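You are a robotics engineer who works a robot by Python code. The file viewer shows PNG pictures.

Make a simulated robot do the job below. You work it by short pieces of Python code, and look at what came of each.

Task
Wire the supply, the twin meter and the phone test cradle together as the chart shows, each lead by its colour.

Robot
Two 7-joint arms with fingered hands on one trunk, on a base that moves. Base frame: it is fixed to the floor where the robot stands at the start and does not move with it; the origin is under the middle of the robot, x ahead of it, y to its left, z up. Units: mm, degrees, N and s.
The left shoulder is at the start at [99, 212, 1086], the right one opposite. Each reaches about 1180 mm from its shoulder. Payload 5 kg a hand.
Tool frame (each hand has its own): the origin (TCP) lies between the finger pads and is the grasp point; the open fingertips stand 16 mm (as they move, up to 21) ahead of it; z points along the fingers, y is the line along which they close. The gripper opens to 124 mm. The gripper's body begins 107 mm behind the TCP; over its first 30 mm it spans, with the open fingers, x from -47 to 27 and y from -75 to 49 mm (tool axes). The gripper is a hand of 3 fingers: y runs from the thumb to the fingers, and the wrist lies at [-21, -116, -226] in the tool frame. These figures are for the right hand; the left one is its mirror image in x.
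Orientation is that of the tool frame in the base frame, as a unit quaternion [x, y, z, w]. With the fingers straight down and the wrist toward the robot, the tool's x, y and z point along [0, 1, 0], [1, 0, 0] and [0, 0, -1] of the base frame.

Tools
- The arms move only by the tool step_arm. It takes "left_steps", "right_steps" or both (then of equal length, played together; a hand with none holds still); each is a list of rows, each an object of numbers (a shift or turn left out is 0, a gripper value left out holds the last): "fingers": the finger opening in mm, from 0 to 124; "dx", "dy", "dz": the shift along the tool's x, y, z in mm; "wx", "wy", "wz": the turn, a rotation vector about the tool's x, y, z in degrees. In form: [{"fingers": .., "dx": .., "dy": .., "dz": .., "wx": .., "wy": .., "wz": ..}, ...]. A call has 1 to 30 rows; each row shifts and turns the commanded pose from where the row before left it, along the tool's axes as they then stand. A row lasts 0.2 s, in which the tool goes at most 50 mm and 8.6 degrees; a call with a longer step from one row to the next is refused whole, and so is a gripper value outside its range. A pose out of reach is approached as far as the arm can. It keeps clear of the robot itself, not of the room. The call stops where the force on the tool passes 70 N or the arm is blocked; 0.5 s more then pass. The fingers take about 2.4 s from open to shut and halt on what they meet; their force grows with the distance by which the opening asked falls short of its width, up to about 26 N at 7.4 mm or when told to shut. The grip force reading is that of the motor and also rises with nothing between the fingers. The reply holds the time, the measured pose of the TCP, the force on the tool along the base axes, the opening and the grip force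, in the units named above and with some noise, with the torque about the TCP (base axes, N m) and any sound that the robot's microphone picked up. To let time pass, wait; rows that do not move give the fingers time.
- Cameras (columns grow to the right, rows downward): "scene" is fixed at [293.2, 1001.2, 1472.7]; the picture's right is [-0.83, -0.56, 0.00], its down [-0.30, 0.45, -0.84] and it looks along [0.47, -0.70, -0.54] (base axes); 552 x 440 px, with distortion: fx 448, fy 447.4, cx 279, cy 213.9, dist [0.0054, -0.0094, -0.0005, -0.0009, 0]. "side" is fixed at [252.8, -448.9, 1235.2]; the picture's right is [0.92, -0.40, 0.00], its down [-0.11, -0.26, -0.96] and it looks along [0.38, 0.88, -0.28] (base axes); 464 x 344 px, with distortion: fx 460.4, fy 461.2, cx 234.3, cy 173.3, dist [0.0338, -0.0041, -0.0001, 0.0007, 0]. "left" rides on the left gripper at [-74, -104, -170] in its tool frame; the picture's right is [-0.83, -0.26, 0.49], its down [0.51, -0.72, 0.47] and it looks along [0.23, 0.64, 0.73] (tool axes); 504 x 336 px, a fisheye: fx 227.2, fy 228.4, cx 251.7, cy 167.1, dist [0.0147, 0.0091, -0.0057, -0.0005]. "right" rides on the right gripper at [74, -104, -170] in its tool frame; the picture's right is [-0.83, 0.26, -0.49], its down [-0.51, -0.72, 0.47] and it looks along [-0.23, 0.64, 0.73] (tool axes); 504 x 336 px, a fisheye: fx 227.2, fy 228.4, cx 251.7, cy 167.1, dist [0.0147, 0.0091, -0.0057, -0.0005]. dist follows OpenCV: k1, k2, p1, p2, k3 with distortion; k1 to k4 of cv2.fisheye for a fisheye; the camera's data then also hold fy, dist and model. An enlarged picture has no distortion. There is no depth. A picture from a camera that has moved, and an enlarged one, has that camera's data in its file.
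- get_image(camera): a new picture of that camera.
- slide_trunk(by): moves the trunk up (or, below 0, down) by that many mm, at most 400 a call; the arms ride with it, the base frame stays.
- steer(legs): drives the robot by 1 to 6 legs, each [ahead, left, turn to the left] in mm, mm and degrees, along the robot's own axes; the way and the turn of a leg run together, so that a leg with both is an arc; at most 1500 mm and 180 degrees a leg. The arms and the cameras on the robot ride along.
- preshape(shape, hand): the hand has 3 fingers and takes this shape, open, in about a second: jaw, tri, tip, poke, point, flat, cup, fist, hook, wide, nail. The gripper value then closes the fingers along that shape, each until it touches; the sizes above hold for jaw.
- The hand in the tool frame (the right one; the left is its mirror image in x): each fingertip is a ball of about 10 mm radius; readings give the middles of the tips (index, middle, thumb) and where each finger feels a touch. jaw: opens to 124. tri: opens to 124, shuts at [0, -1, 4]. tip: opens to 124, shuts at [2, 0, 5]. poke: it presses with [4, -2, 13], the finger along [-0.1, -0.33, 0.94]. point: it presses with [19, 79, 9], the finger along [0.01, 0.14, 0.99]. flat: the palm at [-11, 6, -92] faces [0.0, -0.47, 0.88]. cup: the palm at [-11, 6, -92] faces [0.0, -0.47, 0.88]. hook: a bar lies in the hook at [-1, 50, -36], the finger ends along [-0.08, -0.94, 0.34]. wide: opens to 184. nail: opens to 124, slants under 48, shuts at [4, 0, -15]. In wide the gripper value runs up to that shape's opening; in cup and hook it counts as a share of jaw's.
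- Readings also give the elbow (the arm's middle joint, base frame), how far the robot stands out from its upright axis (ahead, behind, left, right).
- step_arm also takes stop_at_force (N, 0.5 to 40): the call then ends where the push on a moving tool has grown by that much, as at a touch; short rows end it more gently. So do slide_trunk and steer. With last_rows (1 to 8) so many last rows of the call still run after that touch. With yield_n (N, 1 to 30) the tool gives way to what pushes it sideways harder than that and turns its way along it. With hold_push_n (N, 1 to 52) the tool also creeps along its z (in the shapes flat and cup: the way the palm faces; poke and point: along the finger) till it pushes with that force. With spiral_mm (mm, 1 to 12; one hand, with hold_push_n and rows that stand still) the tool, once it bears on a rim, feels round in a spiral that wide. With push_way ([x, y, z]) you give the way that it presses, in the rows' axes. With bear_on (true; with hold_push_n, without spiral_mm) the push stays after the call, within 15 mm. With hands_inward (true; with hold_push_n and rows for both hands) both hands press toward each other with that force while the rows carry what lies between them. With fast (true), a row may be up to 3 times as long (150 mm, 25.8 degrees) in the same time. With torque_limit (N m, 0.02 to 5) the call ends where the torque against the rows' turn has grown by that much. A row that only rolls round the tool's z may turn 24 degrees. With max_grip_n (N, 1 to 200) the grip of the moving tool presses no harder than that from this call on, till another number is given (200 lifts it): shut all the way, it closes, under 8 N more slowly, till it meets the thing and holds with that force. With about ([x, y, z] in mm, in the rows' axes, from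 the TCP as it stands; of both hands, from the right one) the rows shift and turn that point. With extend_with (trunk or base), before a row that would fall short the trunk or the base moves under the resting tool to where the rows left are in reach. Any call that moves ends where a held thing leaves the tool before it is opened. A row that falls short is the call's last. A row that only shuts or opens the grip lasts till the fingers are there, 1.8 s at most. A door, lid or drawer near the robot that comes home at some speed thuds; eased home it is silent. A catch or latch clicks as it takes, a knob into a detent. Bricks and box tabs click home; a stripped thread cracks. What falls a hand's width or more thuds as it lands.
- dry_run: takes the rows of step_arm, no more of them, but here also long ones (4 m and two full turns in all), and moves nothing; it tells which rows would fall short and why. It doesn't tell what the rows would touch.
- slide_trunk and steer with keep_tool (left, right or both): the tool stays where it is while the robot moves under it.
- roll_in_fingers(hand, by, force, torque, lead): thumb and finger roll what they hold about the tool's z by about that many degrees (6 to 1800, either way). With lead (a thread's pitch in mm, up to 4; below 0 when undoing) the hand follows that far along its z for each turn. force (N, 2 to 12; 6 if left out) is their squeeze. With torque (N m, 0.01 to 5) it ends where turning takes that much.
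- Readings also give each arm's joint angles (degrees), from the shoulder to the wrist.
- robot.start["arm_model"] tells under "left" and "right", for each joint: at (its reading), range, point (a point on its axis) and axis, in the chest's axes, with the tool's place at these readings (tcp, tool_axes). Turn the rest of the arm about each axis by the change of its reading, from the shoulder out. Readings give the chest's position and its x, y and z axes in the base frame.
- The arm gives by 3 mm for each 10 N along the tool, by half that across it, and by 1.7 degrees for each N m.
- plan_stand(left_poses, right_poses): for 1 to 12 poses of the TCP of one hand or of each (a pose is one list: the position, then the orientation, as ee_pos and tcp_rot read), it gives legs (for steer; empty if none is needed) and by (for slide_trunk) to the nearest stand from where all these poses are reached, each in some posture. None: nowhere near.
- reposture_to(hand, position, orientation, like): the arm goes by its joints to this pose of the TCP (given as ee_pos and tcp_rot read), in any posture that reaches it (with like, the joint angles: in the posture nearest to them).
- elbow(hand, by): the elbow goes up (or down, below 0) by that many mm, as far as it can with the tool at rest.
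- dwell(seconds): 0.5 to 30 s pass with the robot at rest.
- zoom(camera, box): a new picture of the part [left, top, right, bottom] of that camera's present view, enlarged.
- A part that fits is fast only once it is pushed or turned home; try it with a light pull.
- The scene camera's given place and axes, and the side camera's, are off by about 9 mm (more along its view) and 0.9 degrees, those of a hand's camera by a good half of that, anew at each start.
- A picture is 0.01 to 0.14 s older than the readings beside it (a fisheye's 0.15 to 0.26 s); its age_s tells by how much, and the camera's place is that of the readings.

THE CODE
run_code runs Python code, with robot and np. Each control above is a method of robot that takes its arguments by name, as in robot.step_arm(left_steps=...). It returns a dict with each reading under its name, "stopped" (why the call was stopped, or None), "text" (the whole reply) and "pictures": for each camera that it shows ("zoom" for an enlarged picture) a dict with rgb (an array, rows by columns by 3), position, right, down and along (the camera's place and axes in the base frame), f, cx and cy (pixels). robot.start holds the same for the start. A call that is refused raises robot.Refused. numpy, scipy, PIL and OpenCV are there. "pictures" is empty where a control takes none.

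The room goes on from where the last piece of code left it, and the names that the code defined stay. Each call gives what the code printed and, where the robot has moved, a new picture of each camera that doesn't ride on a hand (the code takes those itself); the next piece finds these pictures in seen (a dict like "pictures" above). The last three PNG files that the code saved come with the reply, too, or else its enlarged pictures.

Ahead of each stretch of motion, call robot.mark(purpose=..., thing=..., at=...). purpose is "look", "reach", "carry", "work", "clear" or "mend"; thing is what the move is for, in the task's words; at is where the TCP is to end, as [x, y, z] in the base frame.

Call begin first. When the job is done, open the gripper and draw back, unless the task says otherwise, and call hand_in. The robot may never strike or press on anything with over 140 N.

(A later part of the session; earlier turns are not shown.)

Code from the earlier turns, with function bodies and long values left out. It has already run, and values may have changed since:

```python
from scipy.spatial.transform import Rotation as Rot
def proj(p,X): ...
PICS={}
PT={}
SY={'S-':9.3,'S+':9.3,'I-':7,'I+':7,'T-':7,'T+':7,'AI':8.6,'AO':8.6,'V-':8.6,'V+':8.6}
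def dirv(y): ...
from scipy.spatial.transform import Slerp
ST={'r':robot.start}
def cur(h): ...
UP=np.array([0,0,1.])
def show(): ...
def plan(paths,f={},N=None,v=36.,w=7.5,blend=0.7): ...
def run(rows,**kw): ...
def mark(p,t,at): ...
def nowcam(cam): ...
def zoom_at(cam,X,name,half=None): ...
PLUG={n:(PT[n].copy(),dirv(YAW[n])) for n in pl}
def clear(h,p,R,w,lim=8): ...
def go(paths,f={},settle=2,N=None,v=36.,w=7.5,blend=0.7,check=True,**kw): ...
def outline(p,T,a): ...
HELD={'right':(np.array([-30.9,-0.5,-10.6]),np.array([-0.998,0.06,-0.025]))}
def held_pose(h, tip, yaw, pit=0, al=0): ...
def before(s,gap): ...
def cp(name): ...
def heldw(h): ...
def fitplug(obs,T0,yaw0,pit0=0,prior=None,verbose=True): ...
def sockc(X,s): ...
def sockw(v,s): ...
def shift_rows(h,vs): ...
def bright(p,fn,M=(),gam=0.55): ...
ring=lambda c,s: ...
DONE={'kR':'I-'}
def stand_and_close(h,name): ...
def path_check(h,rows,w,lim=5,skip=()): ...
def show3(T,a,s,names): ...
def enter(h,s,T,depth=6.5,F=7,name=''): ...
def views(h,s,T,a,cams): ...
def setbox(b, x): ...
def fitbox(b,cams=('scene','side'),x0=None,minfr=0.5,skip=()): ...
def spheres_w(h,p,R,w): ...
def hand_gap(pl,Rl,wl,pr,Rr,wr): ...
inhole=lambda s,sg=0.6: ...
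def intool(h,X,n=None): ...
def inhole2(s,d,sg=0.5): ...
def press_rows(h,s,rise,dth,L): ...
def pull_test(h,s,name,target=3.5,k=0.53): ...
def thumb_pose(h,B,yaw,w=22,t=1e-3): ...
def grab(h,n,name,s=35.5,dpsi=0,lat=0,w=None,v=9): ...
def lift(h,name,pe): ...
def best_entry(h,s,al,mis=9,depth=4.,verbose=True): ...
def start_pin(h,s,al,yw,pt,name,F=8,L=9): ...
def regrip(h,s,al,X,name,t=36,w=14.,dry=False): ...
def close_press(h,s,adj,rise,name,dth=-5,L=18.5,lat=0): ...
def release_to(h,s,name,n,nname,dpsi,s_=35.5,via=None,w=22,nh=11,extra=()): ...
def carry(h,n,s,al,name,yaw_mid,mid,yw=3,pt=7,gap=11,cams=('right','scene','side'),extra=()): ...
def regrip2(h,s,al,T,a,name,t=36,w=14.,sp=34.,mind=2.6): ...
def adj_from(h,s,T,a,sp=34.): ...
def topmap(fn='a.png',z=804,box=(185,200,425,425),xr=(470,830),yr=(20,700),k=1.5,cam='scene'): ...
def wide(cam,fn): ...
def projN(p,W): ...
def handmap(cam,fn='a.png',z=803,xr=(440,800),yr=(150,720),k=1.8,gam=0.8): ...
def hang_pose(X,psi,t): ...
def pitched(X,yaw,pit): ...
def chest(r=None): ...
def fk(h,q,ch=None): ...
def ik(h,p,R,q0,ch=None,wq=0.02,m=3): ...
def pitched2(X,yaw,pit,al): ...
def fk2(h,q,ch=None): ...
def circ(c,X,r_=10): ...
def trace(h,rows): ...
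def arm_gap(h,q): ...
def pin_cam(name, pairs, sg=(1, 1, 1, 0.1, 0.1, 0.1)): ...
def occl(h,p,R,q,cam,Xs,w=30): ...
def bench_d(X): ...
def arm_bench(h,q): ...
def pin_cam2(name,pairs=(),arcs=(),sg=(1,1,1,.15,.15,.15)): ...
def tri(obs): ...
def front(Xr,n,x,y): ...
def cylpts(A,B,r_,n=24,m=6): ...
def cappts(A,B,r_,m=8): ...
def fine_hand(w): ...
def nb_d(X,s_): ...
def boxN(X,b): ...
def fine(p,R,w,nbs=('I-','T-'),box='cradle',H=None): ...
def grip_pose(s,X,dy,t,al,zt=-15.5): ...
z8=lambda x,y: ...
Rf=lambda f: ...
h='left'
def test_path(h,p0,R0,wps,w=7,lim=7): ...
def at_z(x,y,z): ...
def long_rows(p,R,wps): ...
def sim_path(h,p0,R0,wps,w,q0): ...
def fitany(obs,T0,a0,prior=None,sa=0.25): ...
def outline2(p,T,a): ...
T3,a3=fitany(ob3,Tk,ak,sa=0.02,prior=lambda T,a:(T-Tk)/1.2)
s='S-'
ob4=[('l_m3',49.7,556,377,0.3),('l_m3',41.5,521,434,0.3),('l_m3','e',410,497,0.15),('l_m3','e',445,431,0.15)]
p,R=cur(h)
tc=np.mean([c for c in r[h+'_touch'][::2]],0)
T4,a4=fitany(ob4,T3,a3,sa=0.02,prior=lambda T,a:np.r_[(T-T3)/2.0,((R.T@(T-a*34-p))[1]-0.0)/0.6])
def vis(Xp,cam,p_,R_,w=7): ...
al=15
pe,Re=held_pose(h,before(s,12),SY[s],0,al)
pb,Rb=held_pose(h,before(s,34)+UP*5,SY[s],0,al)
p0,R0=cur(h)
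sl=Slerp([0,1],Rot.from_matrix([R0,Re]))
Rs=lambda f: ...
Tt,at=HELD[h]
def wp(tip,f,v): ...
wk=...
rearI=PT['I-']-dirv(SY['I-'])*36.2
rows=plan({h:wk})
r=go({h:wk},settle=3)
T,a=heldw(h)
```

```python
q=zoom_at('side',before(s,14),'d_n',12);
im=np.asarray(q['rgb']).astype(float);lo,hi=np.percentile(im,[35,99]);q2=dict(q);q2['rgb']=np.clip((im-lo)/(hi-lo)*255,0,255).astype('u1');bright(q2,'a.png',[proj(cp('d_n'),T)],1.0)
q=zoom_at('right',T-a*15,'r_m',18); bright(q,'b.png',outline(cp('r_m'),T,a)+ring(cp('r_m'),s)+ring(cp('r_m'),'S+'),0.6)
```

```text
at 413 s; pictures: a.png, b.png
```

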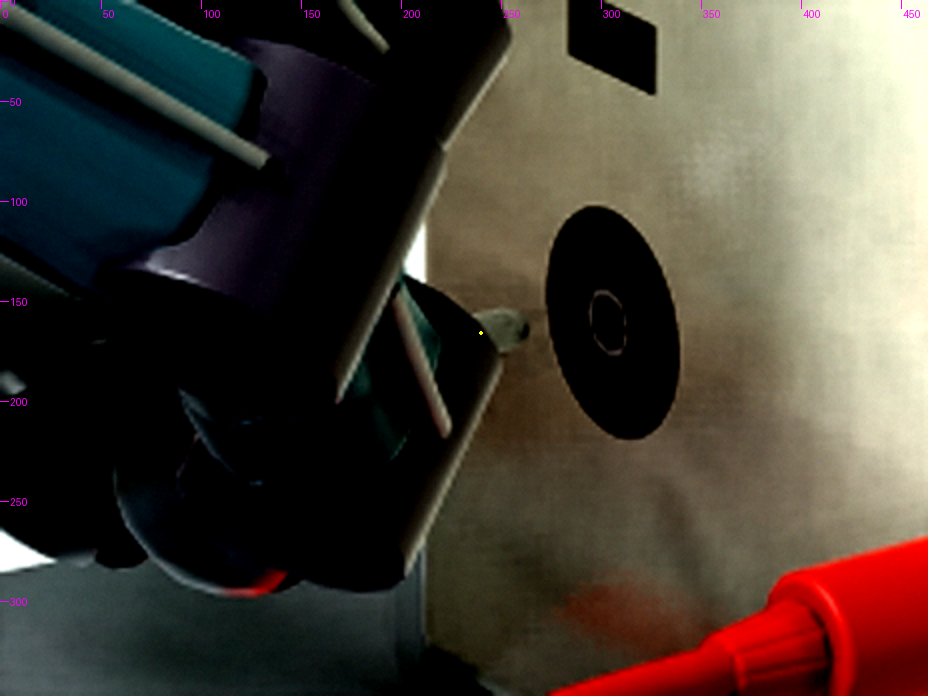

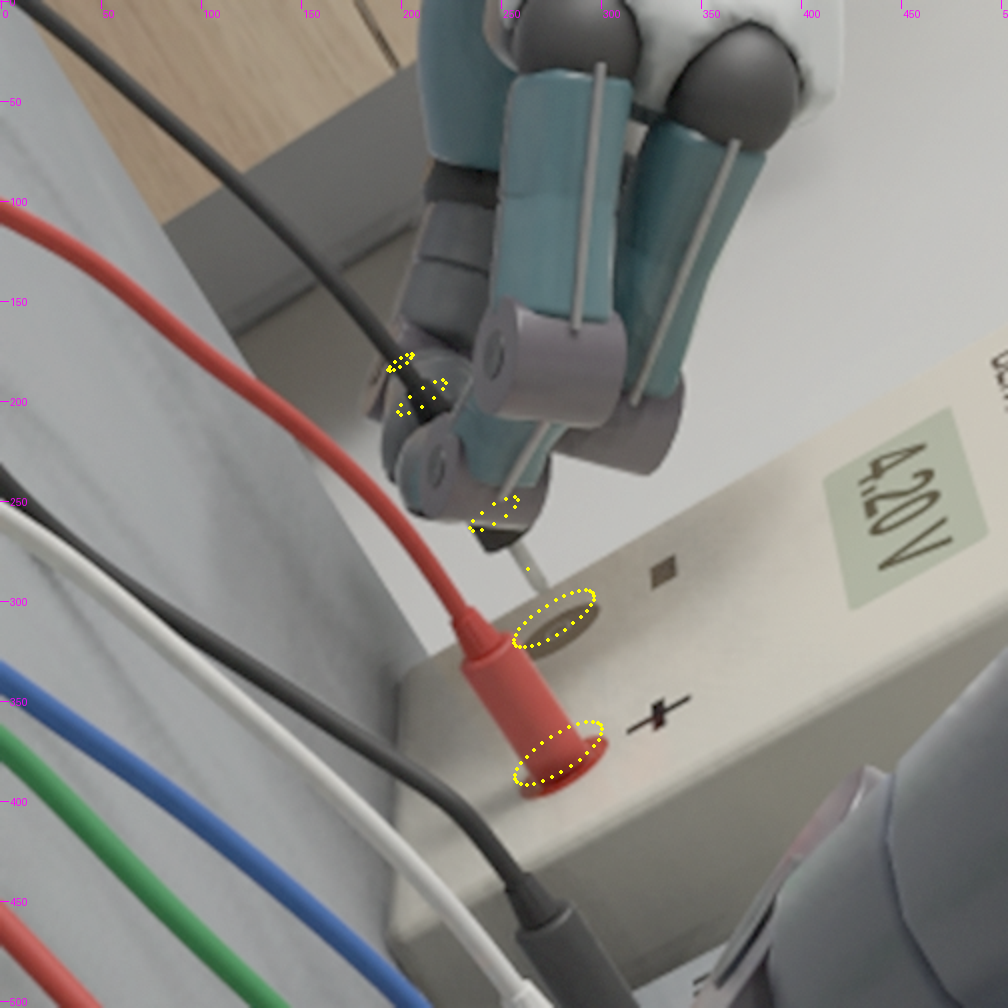

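```python
pin_cam2('s_m',[(PT['S-'],(212,302),0.15)])
pin_cam2('d_n',[(PT['S-'],(610,323),0.15)])
q=zoom_at('right',before(s,8),'r_n',7); bright(q,'c.png',ring(cp('r_n'),s),0.8)
obs=[('s_m',0.0,307,315,0.25),('s_m','p',400,325),('s_m','p',380,362),('d_n',0.0,529,327,0.3),
     ('d_m',49.7,315,381,0.5),('l_m',49.7,609,309,0.5),('l_m',41.5,574,365,0.5),('l_m','e',470,430),('l_m','e',495,378)]
T2,a2=fitplug(obs,T+sockw([2,-2,0],s),SY[s],0)
print(sockc(T2,s),sockc(T2-a2*49.7,s))
for n,fn in(('s_m','a.png'),('d_m','b.png')): bright(PICS[n],fn,outline(cp(n),T2,a2)+ring(cp(n),s),0.75)
```

```text
s_m cam fix [-0.05 -0.04  0.    0.01 -0.02  0.01] [-0. -0.]
d_n cam fix [-0.   -0.03  0.    0.02 -0.   -0.  ] [-0. -0.]
tip [712.71 573.21 841.44] yaw 8.0 pitch 0.7 sd [0.2  0.22 0.24 0.56 0.44]
  res s/0.0:[1.1, -0.2] s/p:[-0.7] s/p:[-1.9] d/0.0:[-0.6, 0.2] d/49.7:[1.7, 1.1] l/49.7:[-1.0, 0.1] l/41.5:[-1.2, 0.3] l/e:[-1.4] l/e:[-0.3]
[-8.81 -1.01  1.61] [-58.5    0.16   1.01]
at 413 s; pictures: c.png, a.png, b.png
```

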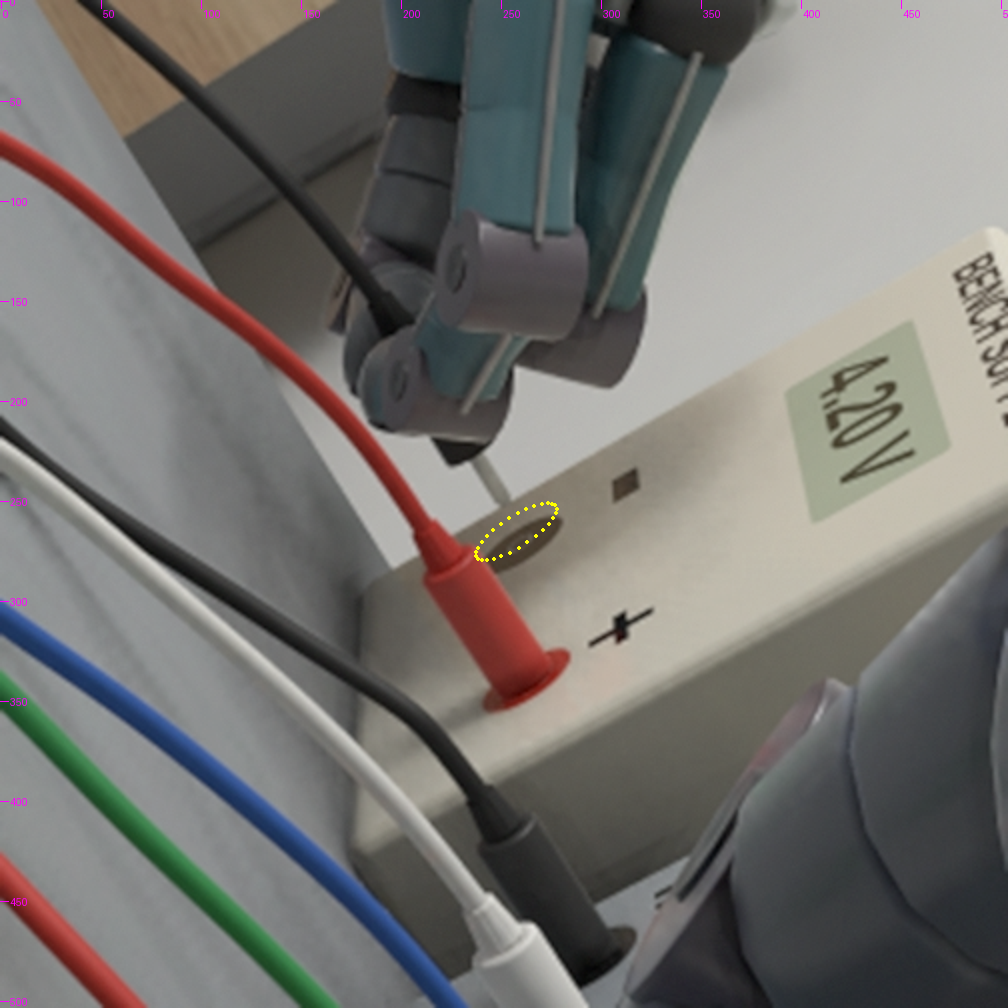

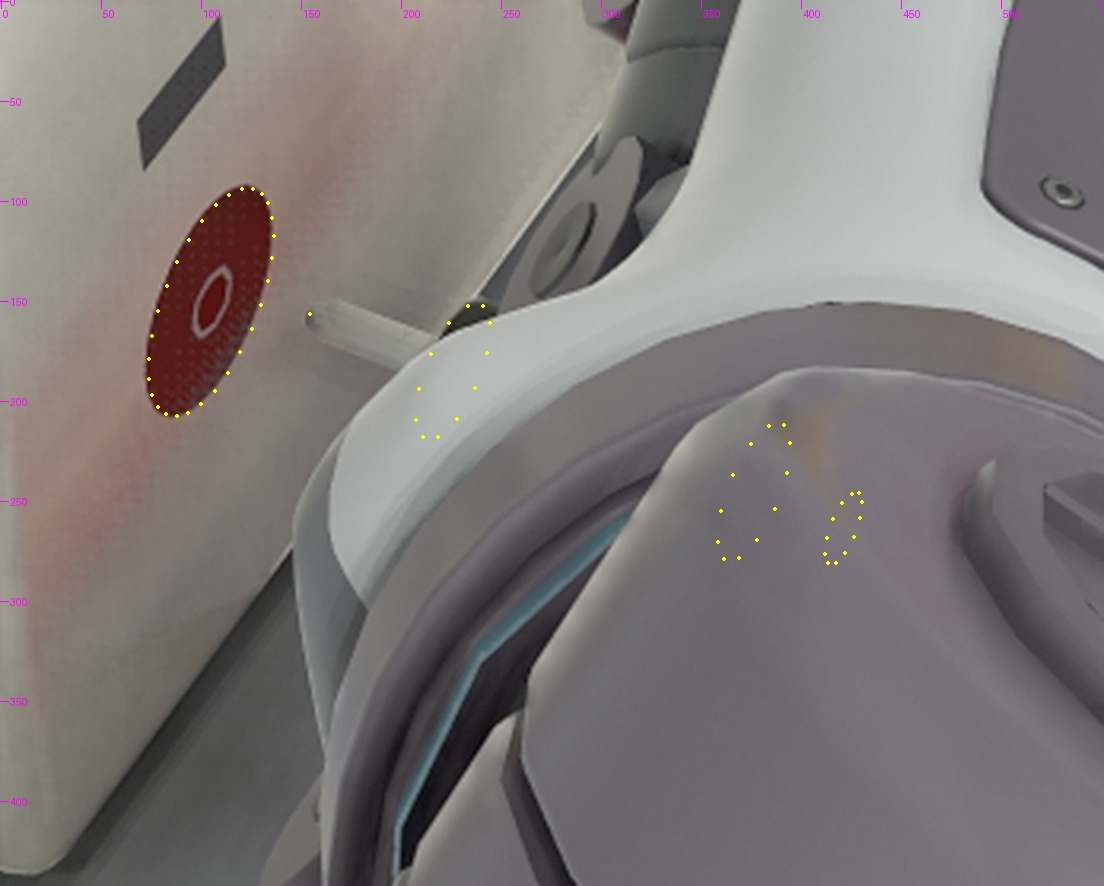

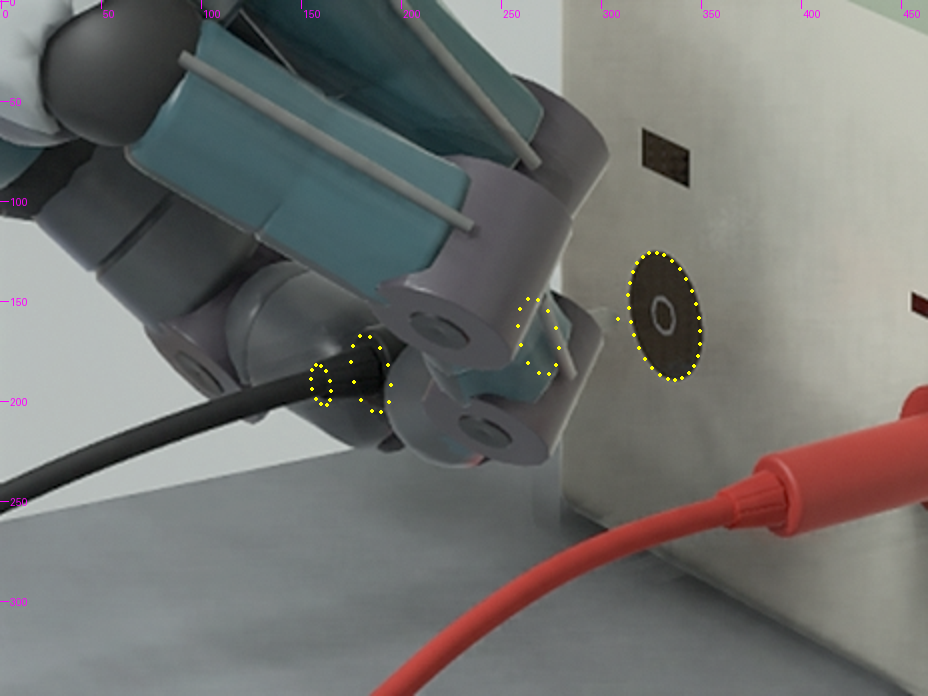

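```python
p,R=cur(h);HELD[h]=(R.T@(T2-p),R.T@a2);print(HELD[h])
T,a=start_pin(h,s,15,0,0.3,'black lead into SUPPLY -',L=9.5)
views(h,s,T,a,('left','scene','side'))
```

```text
(array([24.09,  3.8 ,  4.81]), array([0.78, 0.05, 0.62]))
t 415.8 stopped None
  left [706.0, 570.0, 827.6] F [-3.8, -1.1, 0.2] T [0.01, -0.07, 0.02] w 6.7 g 19.8 [[-5.9, 12.0, -15.2], [12.4, -2.7, -71.1], [-4.4, -12.5, -17.8]]
   ['left_mean force: [-4.14, -1.06, -0.5]', 'left_touch: [[-4.3, 6.1, -17.2], -, [-2.7, -4.8, -17.8]]', 'right_mean force: [-0.12, -0.15, -0.47]', "left joints allow a turn about the tool's z of: [120.0, -360.0]"]
tip by readings [ 5.95 -2.86 -0.48]
left [] -> [0. 0. 0. 0. 0. 0.] res None
at 416 s; pictures: scene, side, a.png, b.png, c.png
```

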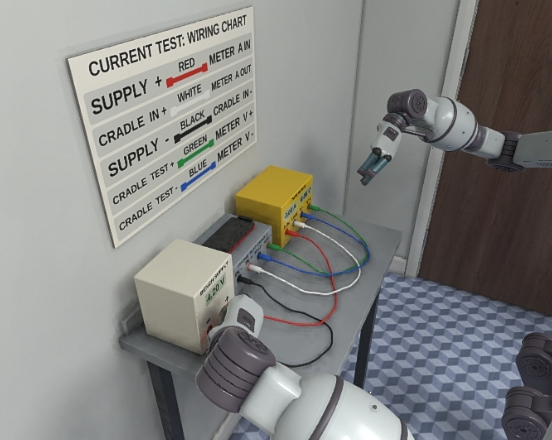

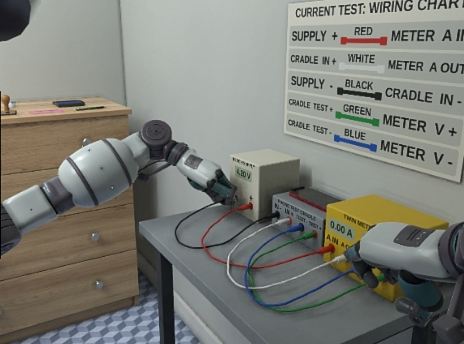

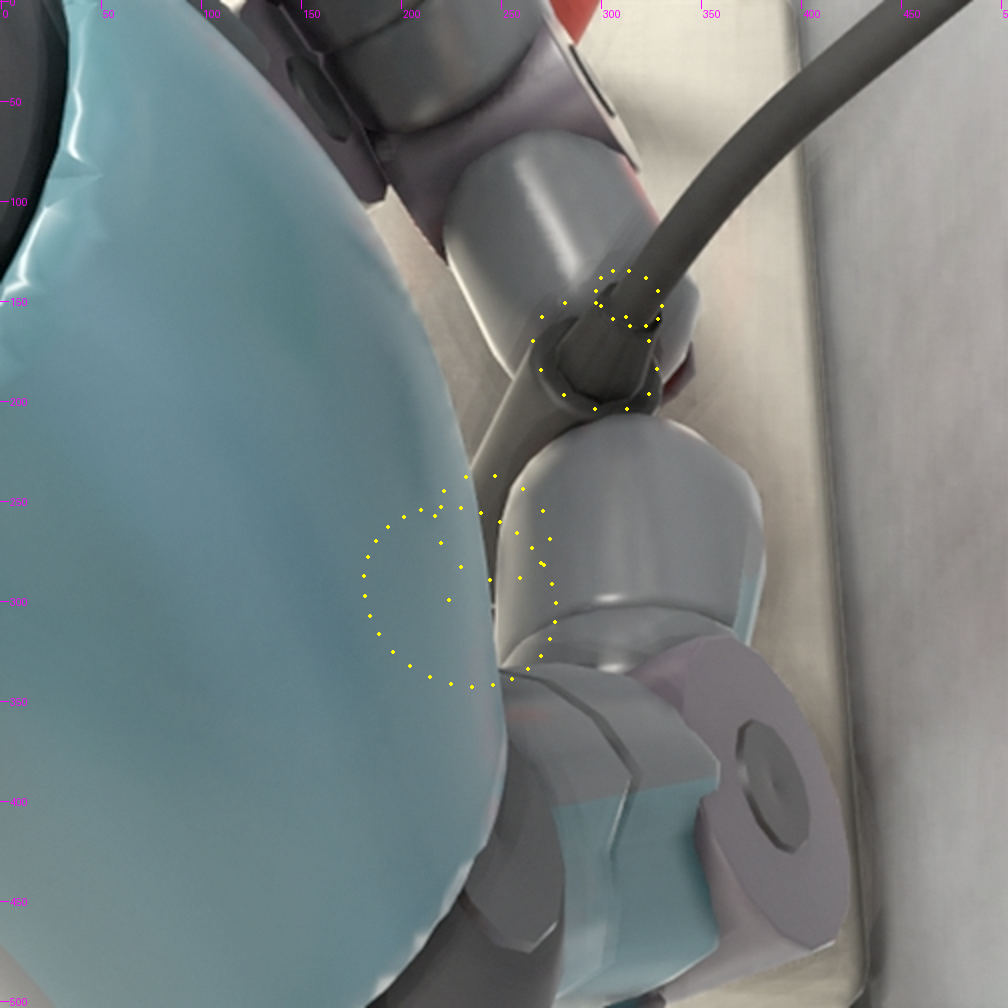

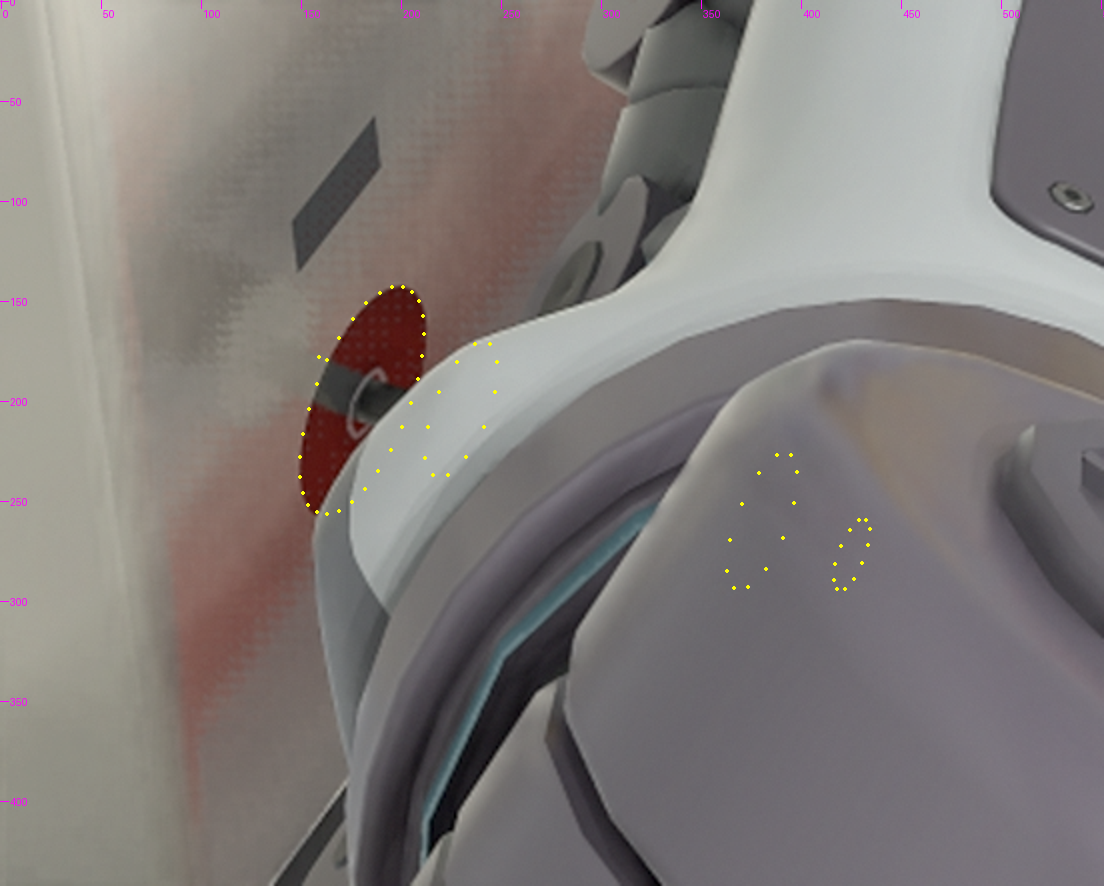

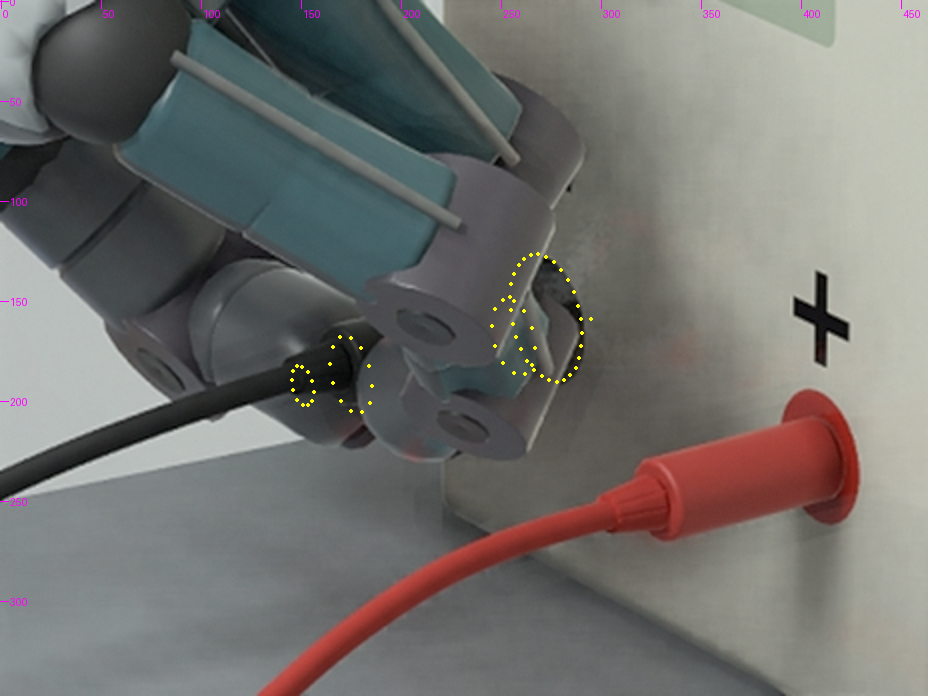

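```python
q=zoom_at('right',before(s,8),'r_n',18); bright(q,'a.png',ring(cp('r_n'),s)+ring(cp('r_n'),'S+'),0.7)
obs=[('d_m',49.7,293,383,0.5),('l_m',49.7,631,309,0.5),('l_m',41.5,596,365,0.5),('l_m','e',490,432),('l_m','e',515,382),('s_m','p',390,388)]
T,a=fitplug(obs,PT[s]+dirv(SY[s])*4,SY[s],0,prior=inhole(s));print(sockc(T,s),sockc(T-a*49.7,s))
```

```text
tip [726.36 576.84 839.44] yaw 11.4 pitch 0.5 sd [0.42 0.46 0.5  0.77 0.77]
  res d/49.7:[-0.1, 0.2] l/49.7:[0.1, 0.2] l/41.5:[-0.4, 0.4] l/e:[-0.7] l/e:[-0.1] s/p:[-0.1]
[ 5.25  0.34 -0.39] [-44.42  -1.41  -0.87]
at 416 s; pictures: a.png
```

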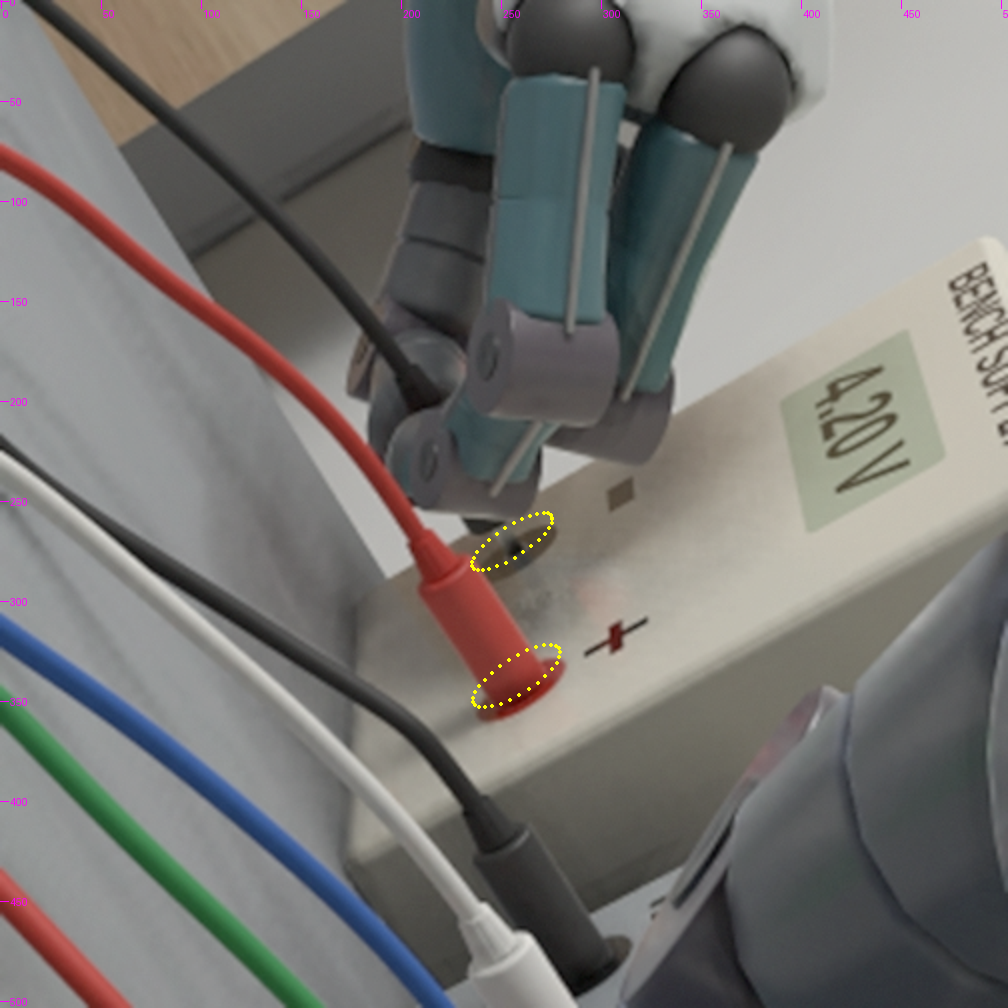

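```python
p,R=cur(h);mark('work','black lead into SUPPLY -',p+sockw([10,0,0],s))
rows=shift_rows(h,[sockw([14.6/7,0.6/7,0.4/7],s)]*7)+[{'dx':0.0}]*3
r=run({h+'_steps':rows},stop_at_force=16)
print(sockc(cur(h)[0],s)-sockc(p,s))
T=PT[s]+dirv(SY[s])*13.5;a=dirv(SY[s])
views(h,s,T,a,('left','scene','side'))
```

```text
t 418.1 stopped None
  left [719.3, 574.7, 827.5] F [-7.2, 0.6, -2.3] T [-0.02, -0.1, -0.03] w 7.7 g 20.0 [[-5.2, 10.9, -15.6], [12.4, -2.7, -71.1], [-4.4, -12.5, -17.8]]
   ['left_mean force: [-11.22, -0.71, -2.32]', 'left_touch: [[-4.3, 6.0, -16.7], -, [-4.0, -6.0, -18.4]]', 'right_mean force: [-0.25, 0.21, -0.06]', "left joints allow a turn about the tool's z of: [120.0, -360.0]", 'heard: snap']
[13.89  2.47 -0.1 ]
left [] -> [0. 0. 0. 0. 0. 0.] res None
at 418 s; pictures: scene, side, a.png, b.png, c.png
```

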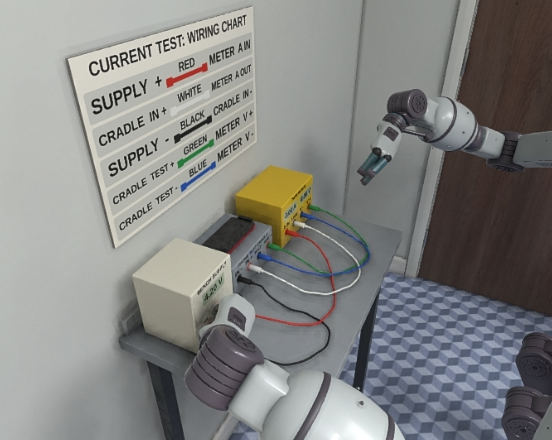

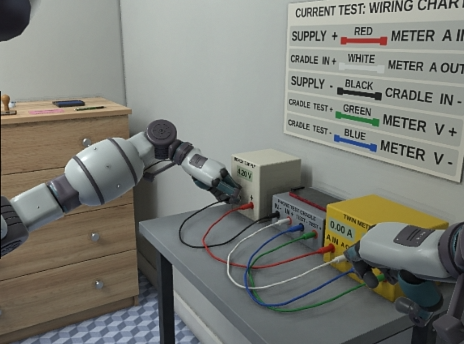

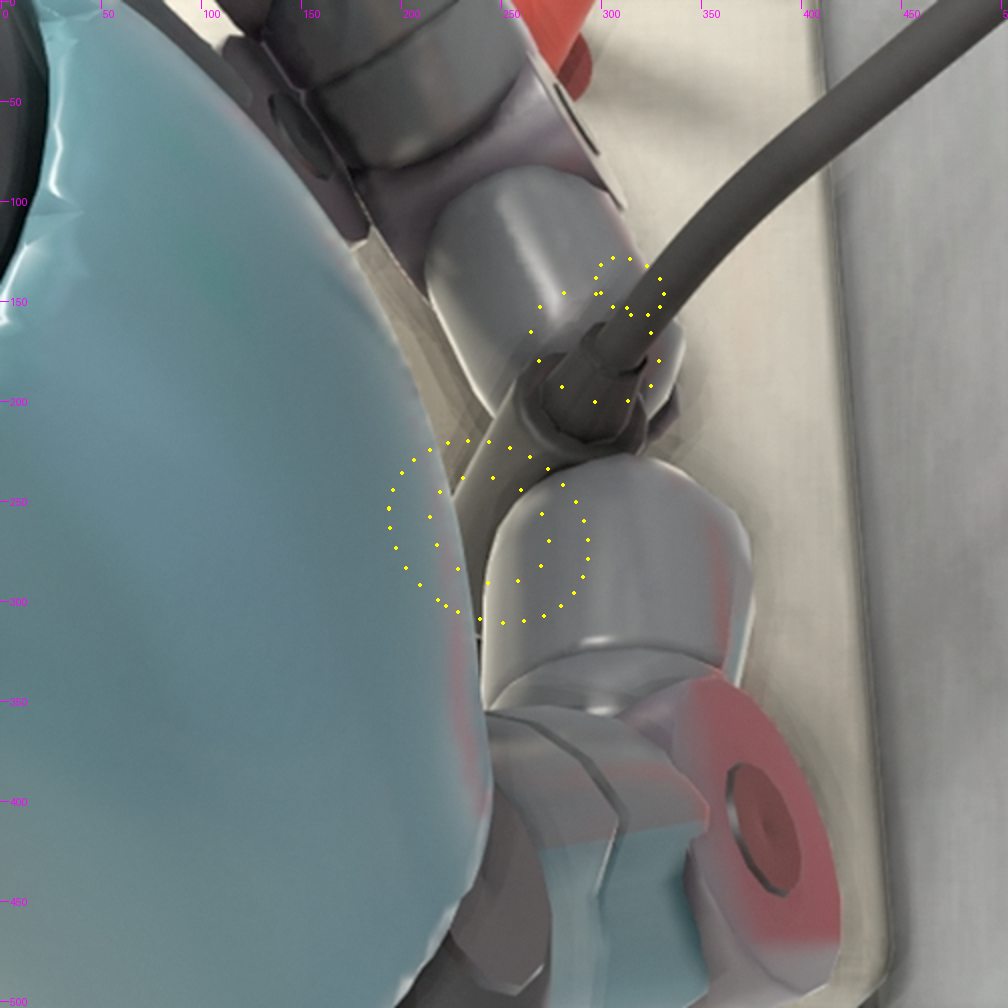

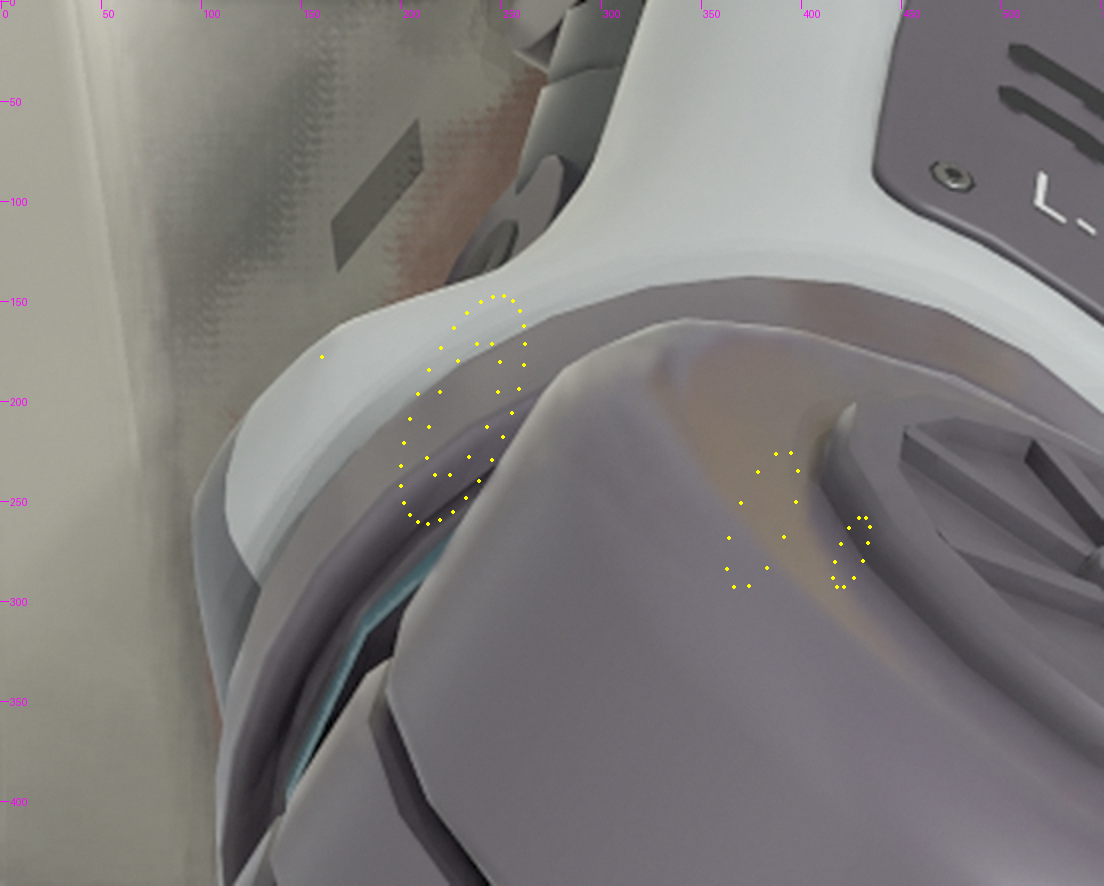

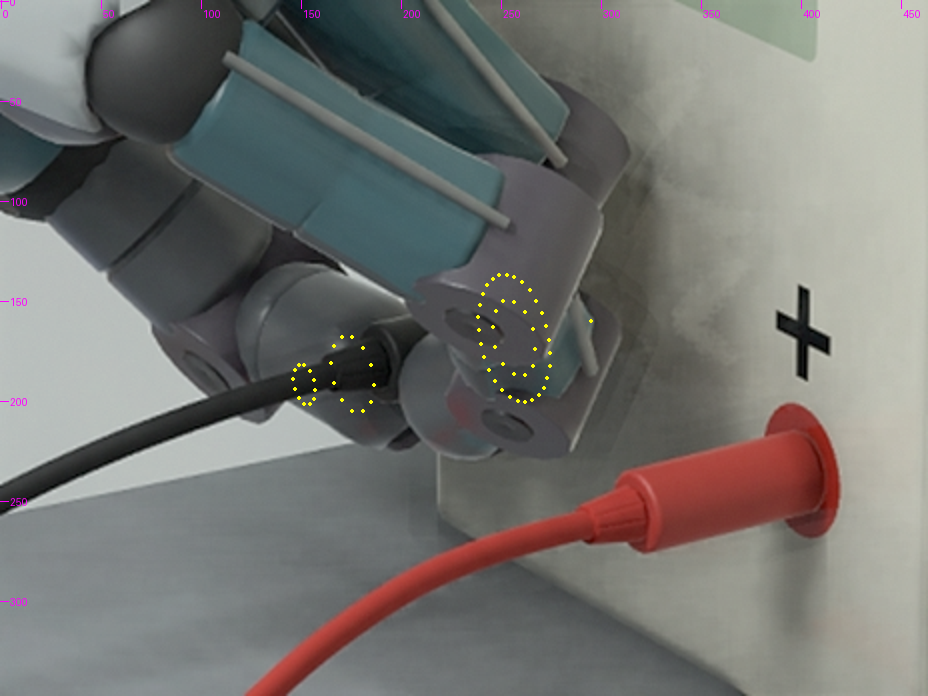

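```python
old={k:PT[k].copy() for k in('S-','S+')}
try:
    print(fitbox('supply'))
except Exception as e: print('err',e)
print({k:(PT[k],SY[k],PT[k]-old[k]) for k in old})
q=zoom_at('right',before(s,8),'r_n',18); bright(q,'a.png',ring(cp('r_n'),s)+ring(cp('r_n'),'S+'),0.7)
```

```text
supply [2.17 0.34 1.1 ] [('side', 'S+', np.float64(0.6))] res [-0.  0.]
None
{'S-': (array([722.41, 576.22, 839.83]), np.float64(10.53061045738545), array([1.17, 0.58, 0.  ])), 'S+': (array([734.82, 509.51, 839.9 ]), np.float64(10.53061045738545), array([2.51, 0.81, 0.  ]))}
at 418 s; pictures: a.png
```

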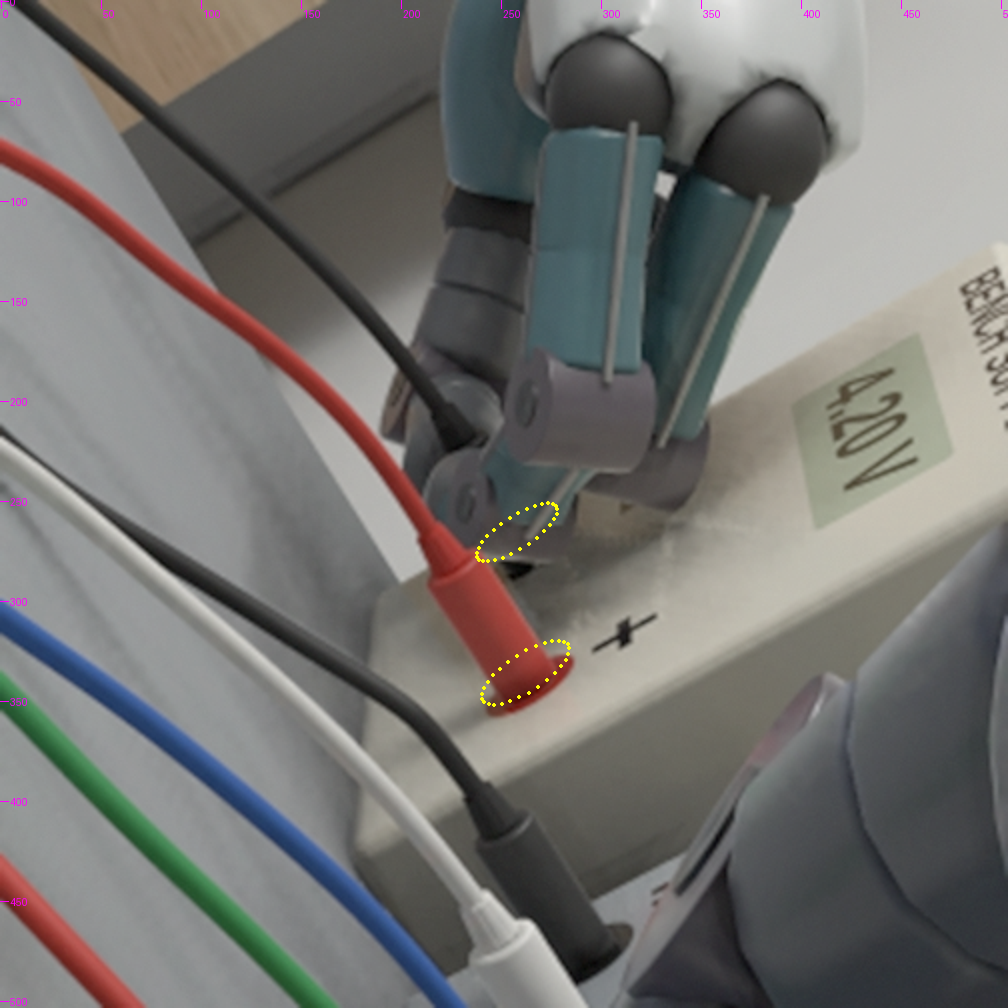

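```python
SY['S-']=SY['S+']=7.6;PT['S-']=PT['S+']+np.cross(UP,dirv(7.6))*67.8
ST['r'][h+'_mean force']=ST['r'][h+'_force']
q=zoom_at('side',before(s,25),'d_a',22);bright(q,'a.png',[],0.6)
r=pull_test(h,s,'black lead into SUPPLY -',4.3,0.53)
q=zoom_at('side',before(s,25),'d_b',22);bright(q,'b.png',[],0.6)
```

```text
t 419.6 stopped None
  left [718.2, 573.2, 827.8] F [6.9, 2.2, -1.0] T [0.0, 0.07, -0.04] w 5.9 g 20.1 [[-5.6, 11.7, -14.8], [12.4, -2.7, -71.1], [-1.6, -12.7, -17.3]]
   ['left_mean force: [6.34, 1.49, -0.72]', 'left_touch: [[-3.6, 6.0, -17.5], -, [-2.2, -4.9, -17.9]]', 'right_mean force: [-0.33, -0.32, 0.28]', "left joints allow a turn about the tool's z of: [120.0, -360.0]"]
pull 6.481368546677886 moved [-1.29 -1.34  0.3 ]
at 420 s; pictures: scene, side, a.png, b.png
```

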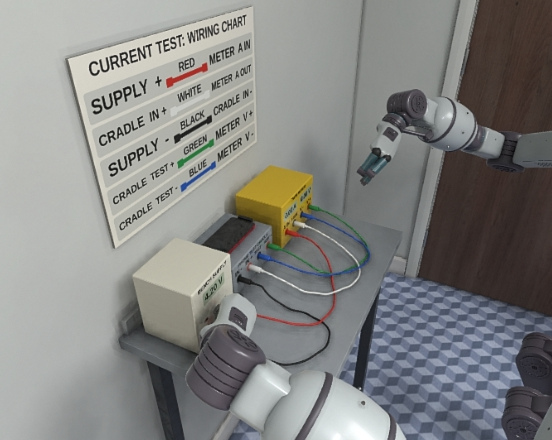

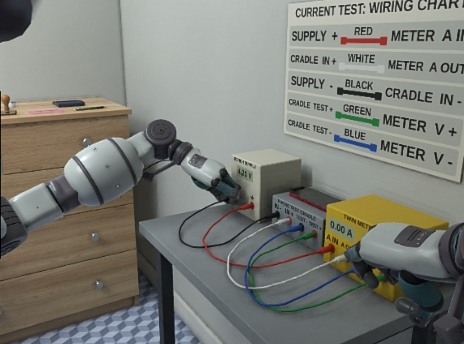

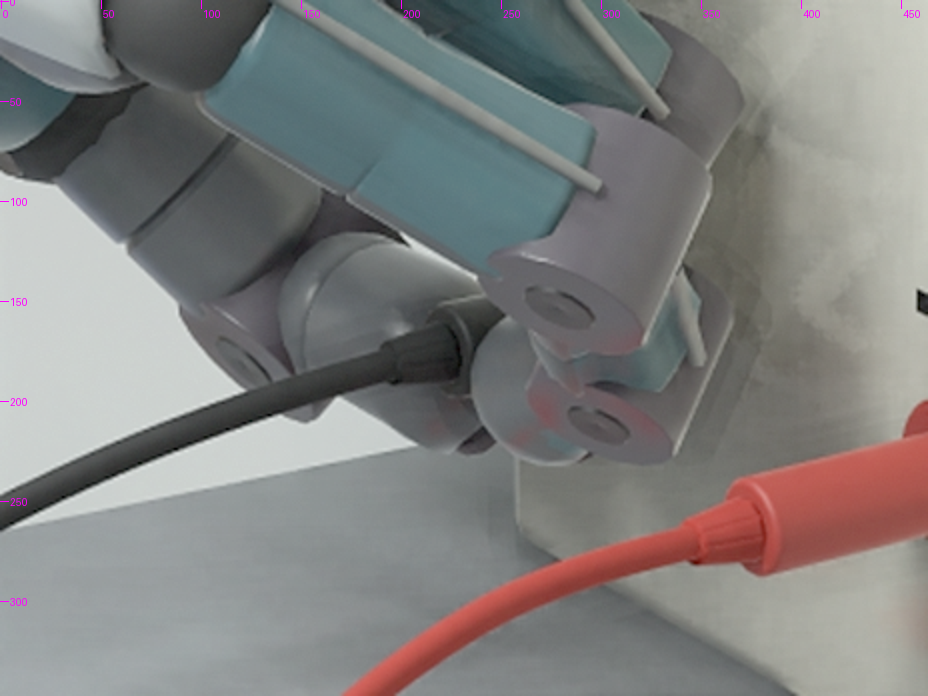

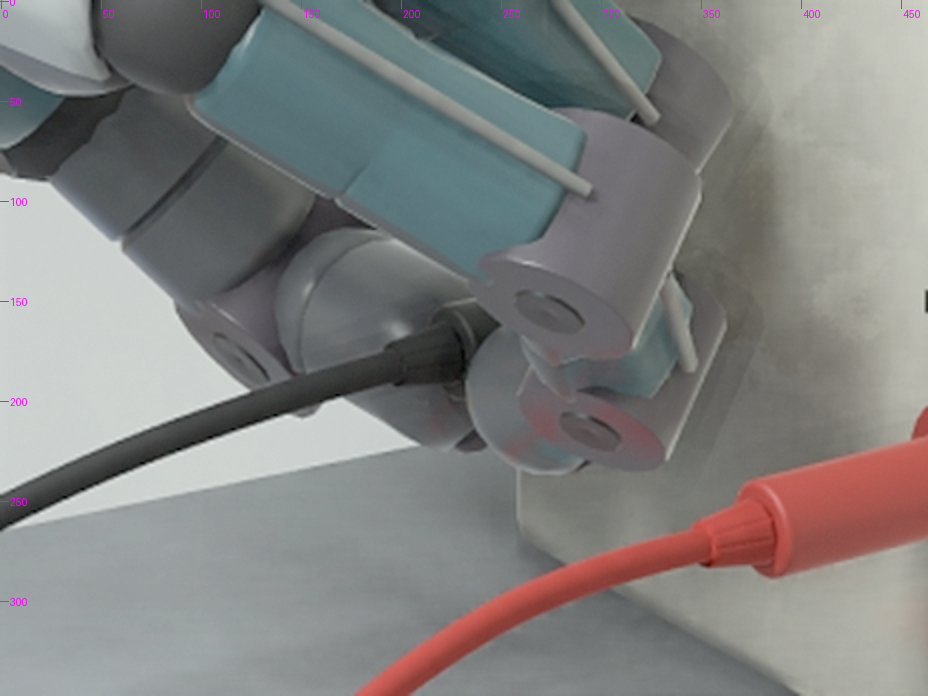

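```python
DONE['kL']=s; PLUG['kL']=(PT[s]+dirv(SY[s])*13.5,dirv(SY[s]))
q=zoom_at('scene',(PT['I-']+PT['T+'])/2,'s_a',38);bright(q,'a.png',[],0.8)
q=zoom_at('scene',(PT['AI']+PT['V+'])/2,'s_b',34);bright(q,'b.png',[],0.8)
q=zoom_at('side',(PT['I-']+PT['AO'])/2,'d_a',58);bright(q,'c.png',[],0.8)
```

```text
at 420 s; pictures: a.png, b.png, c.png
```

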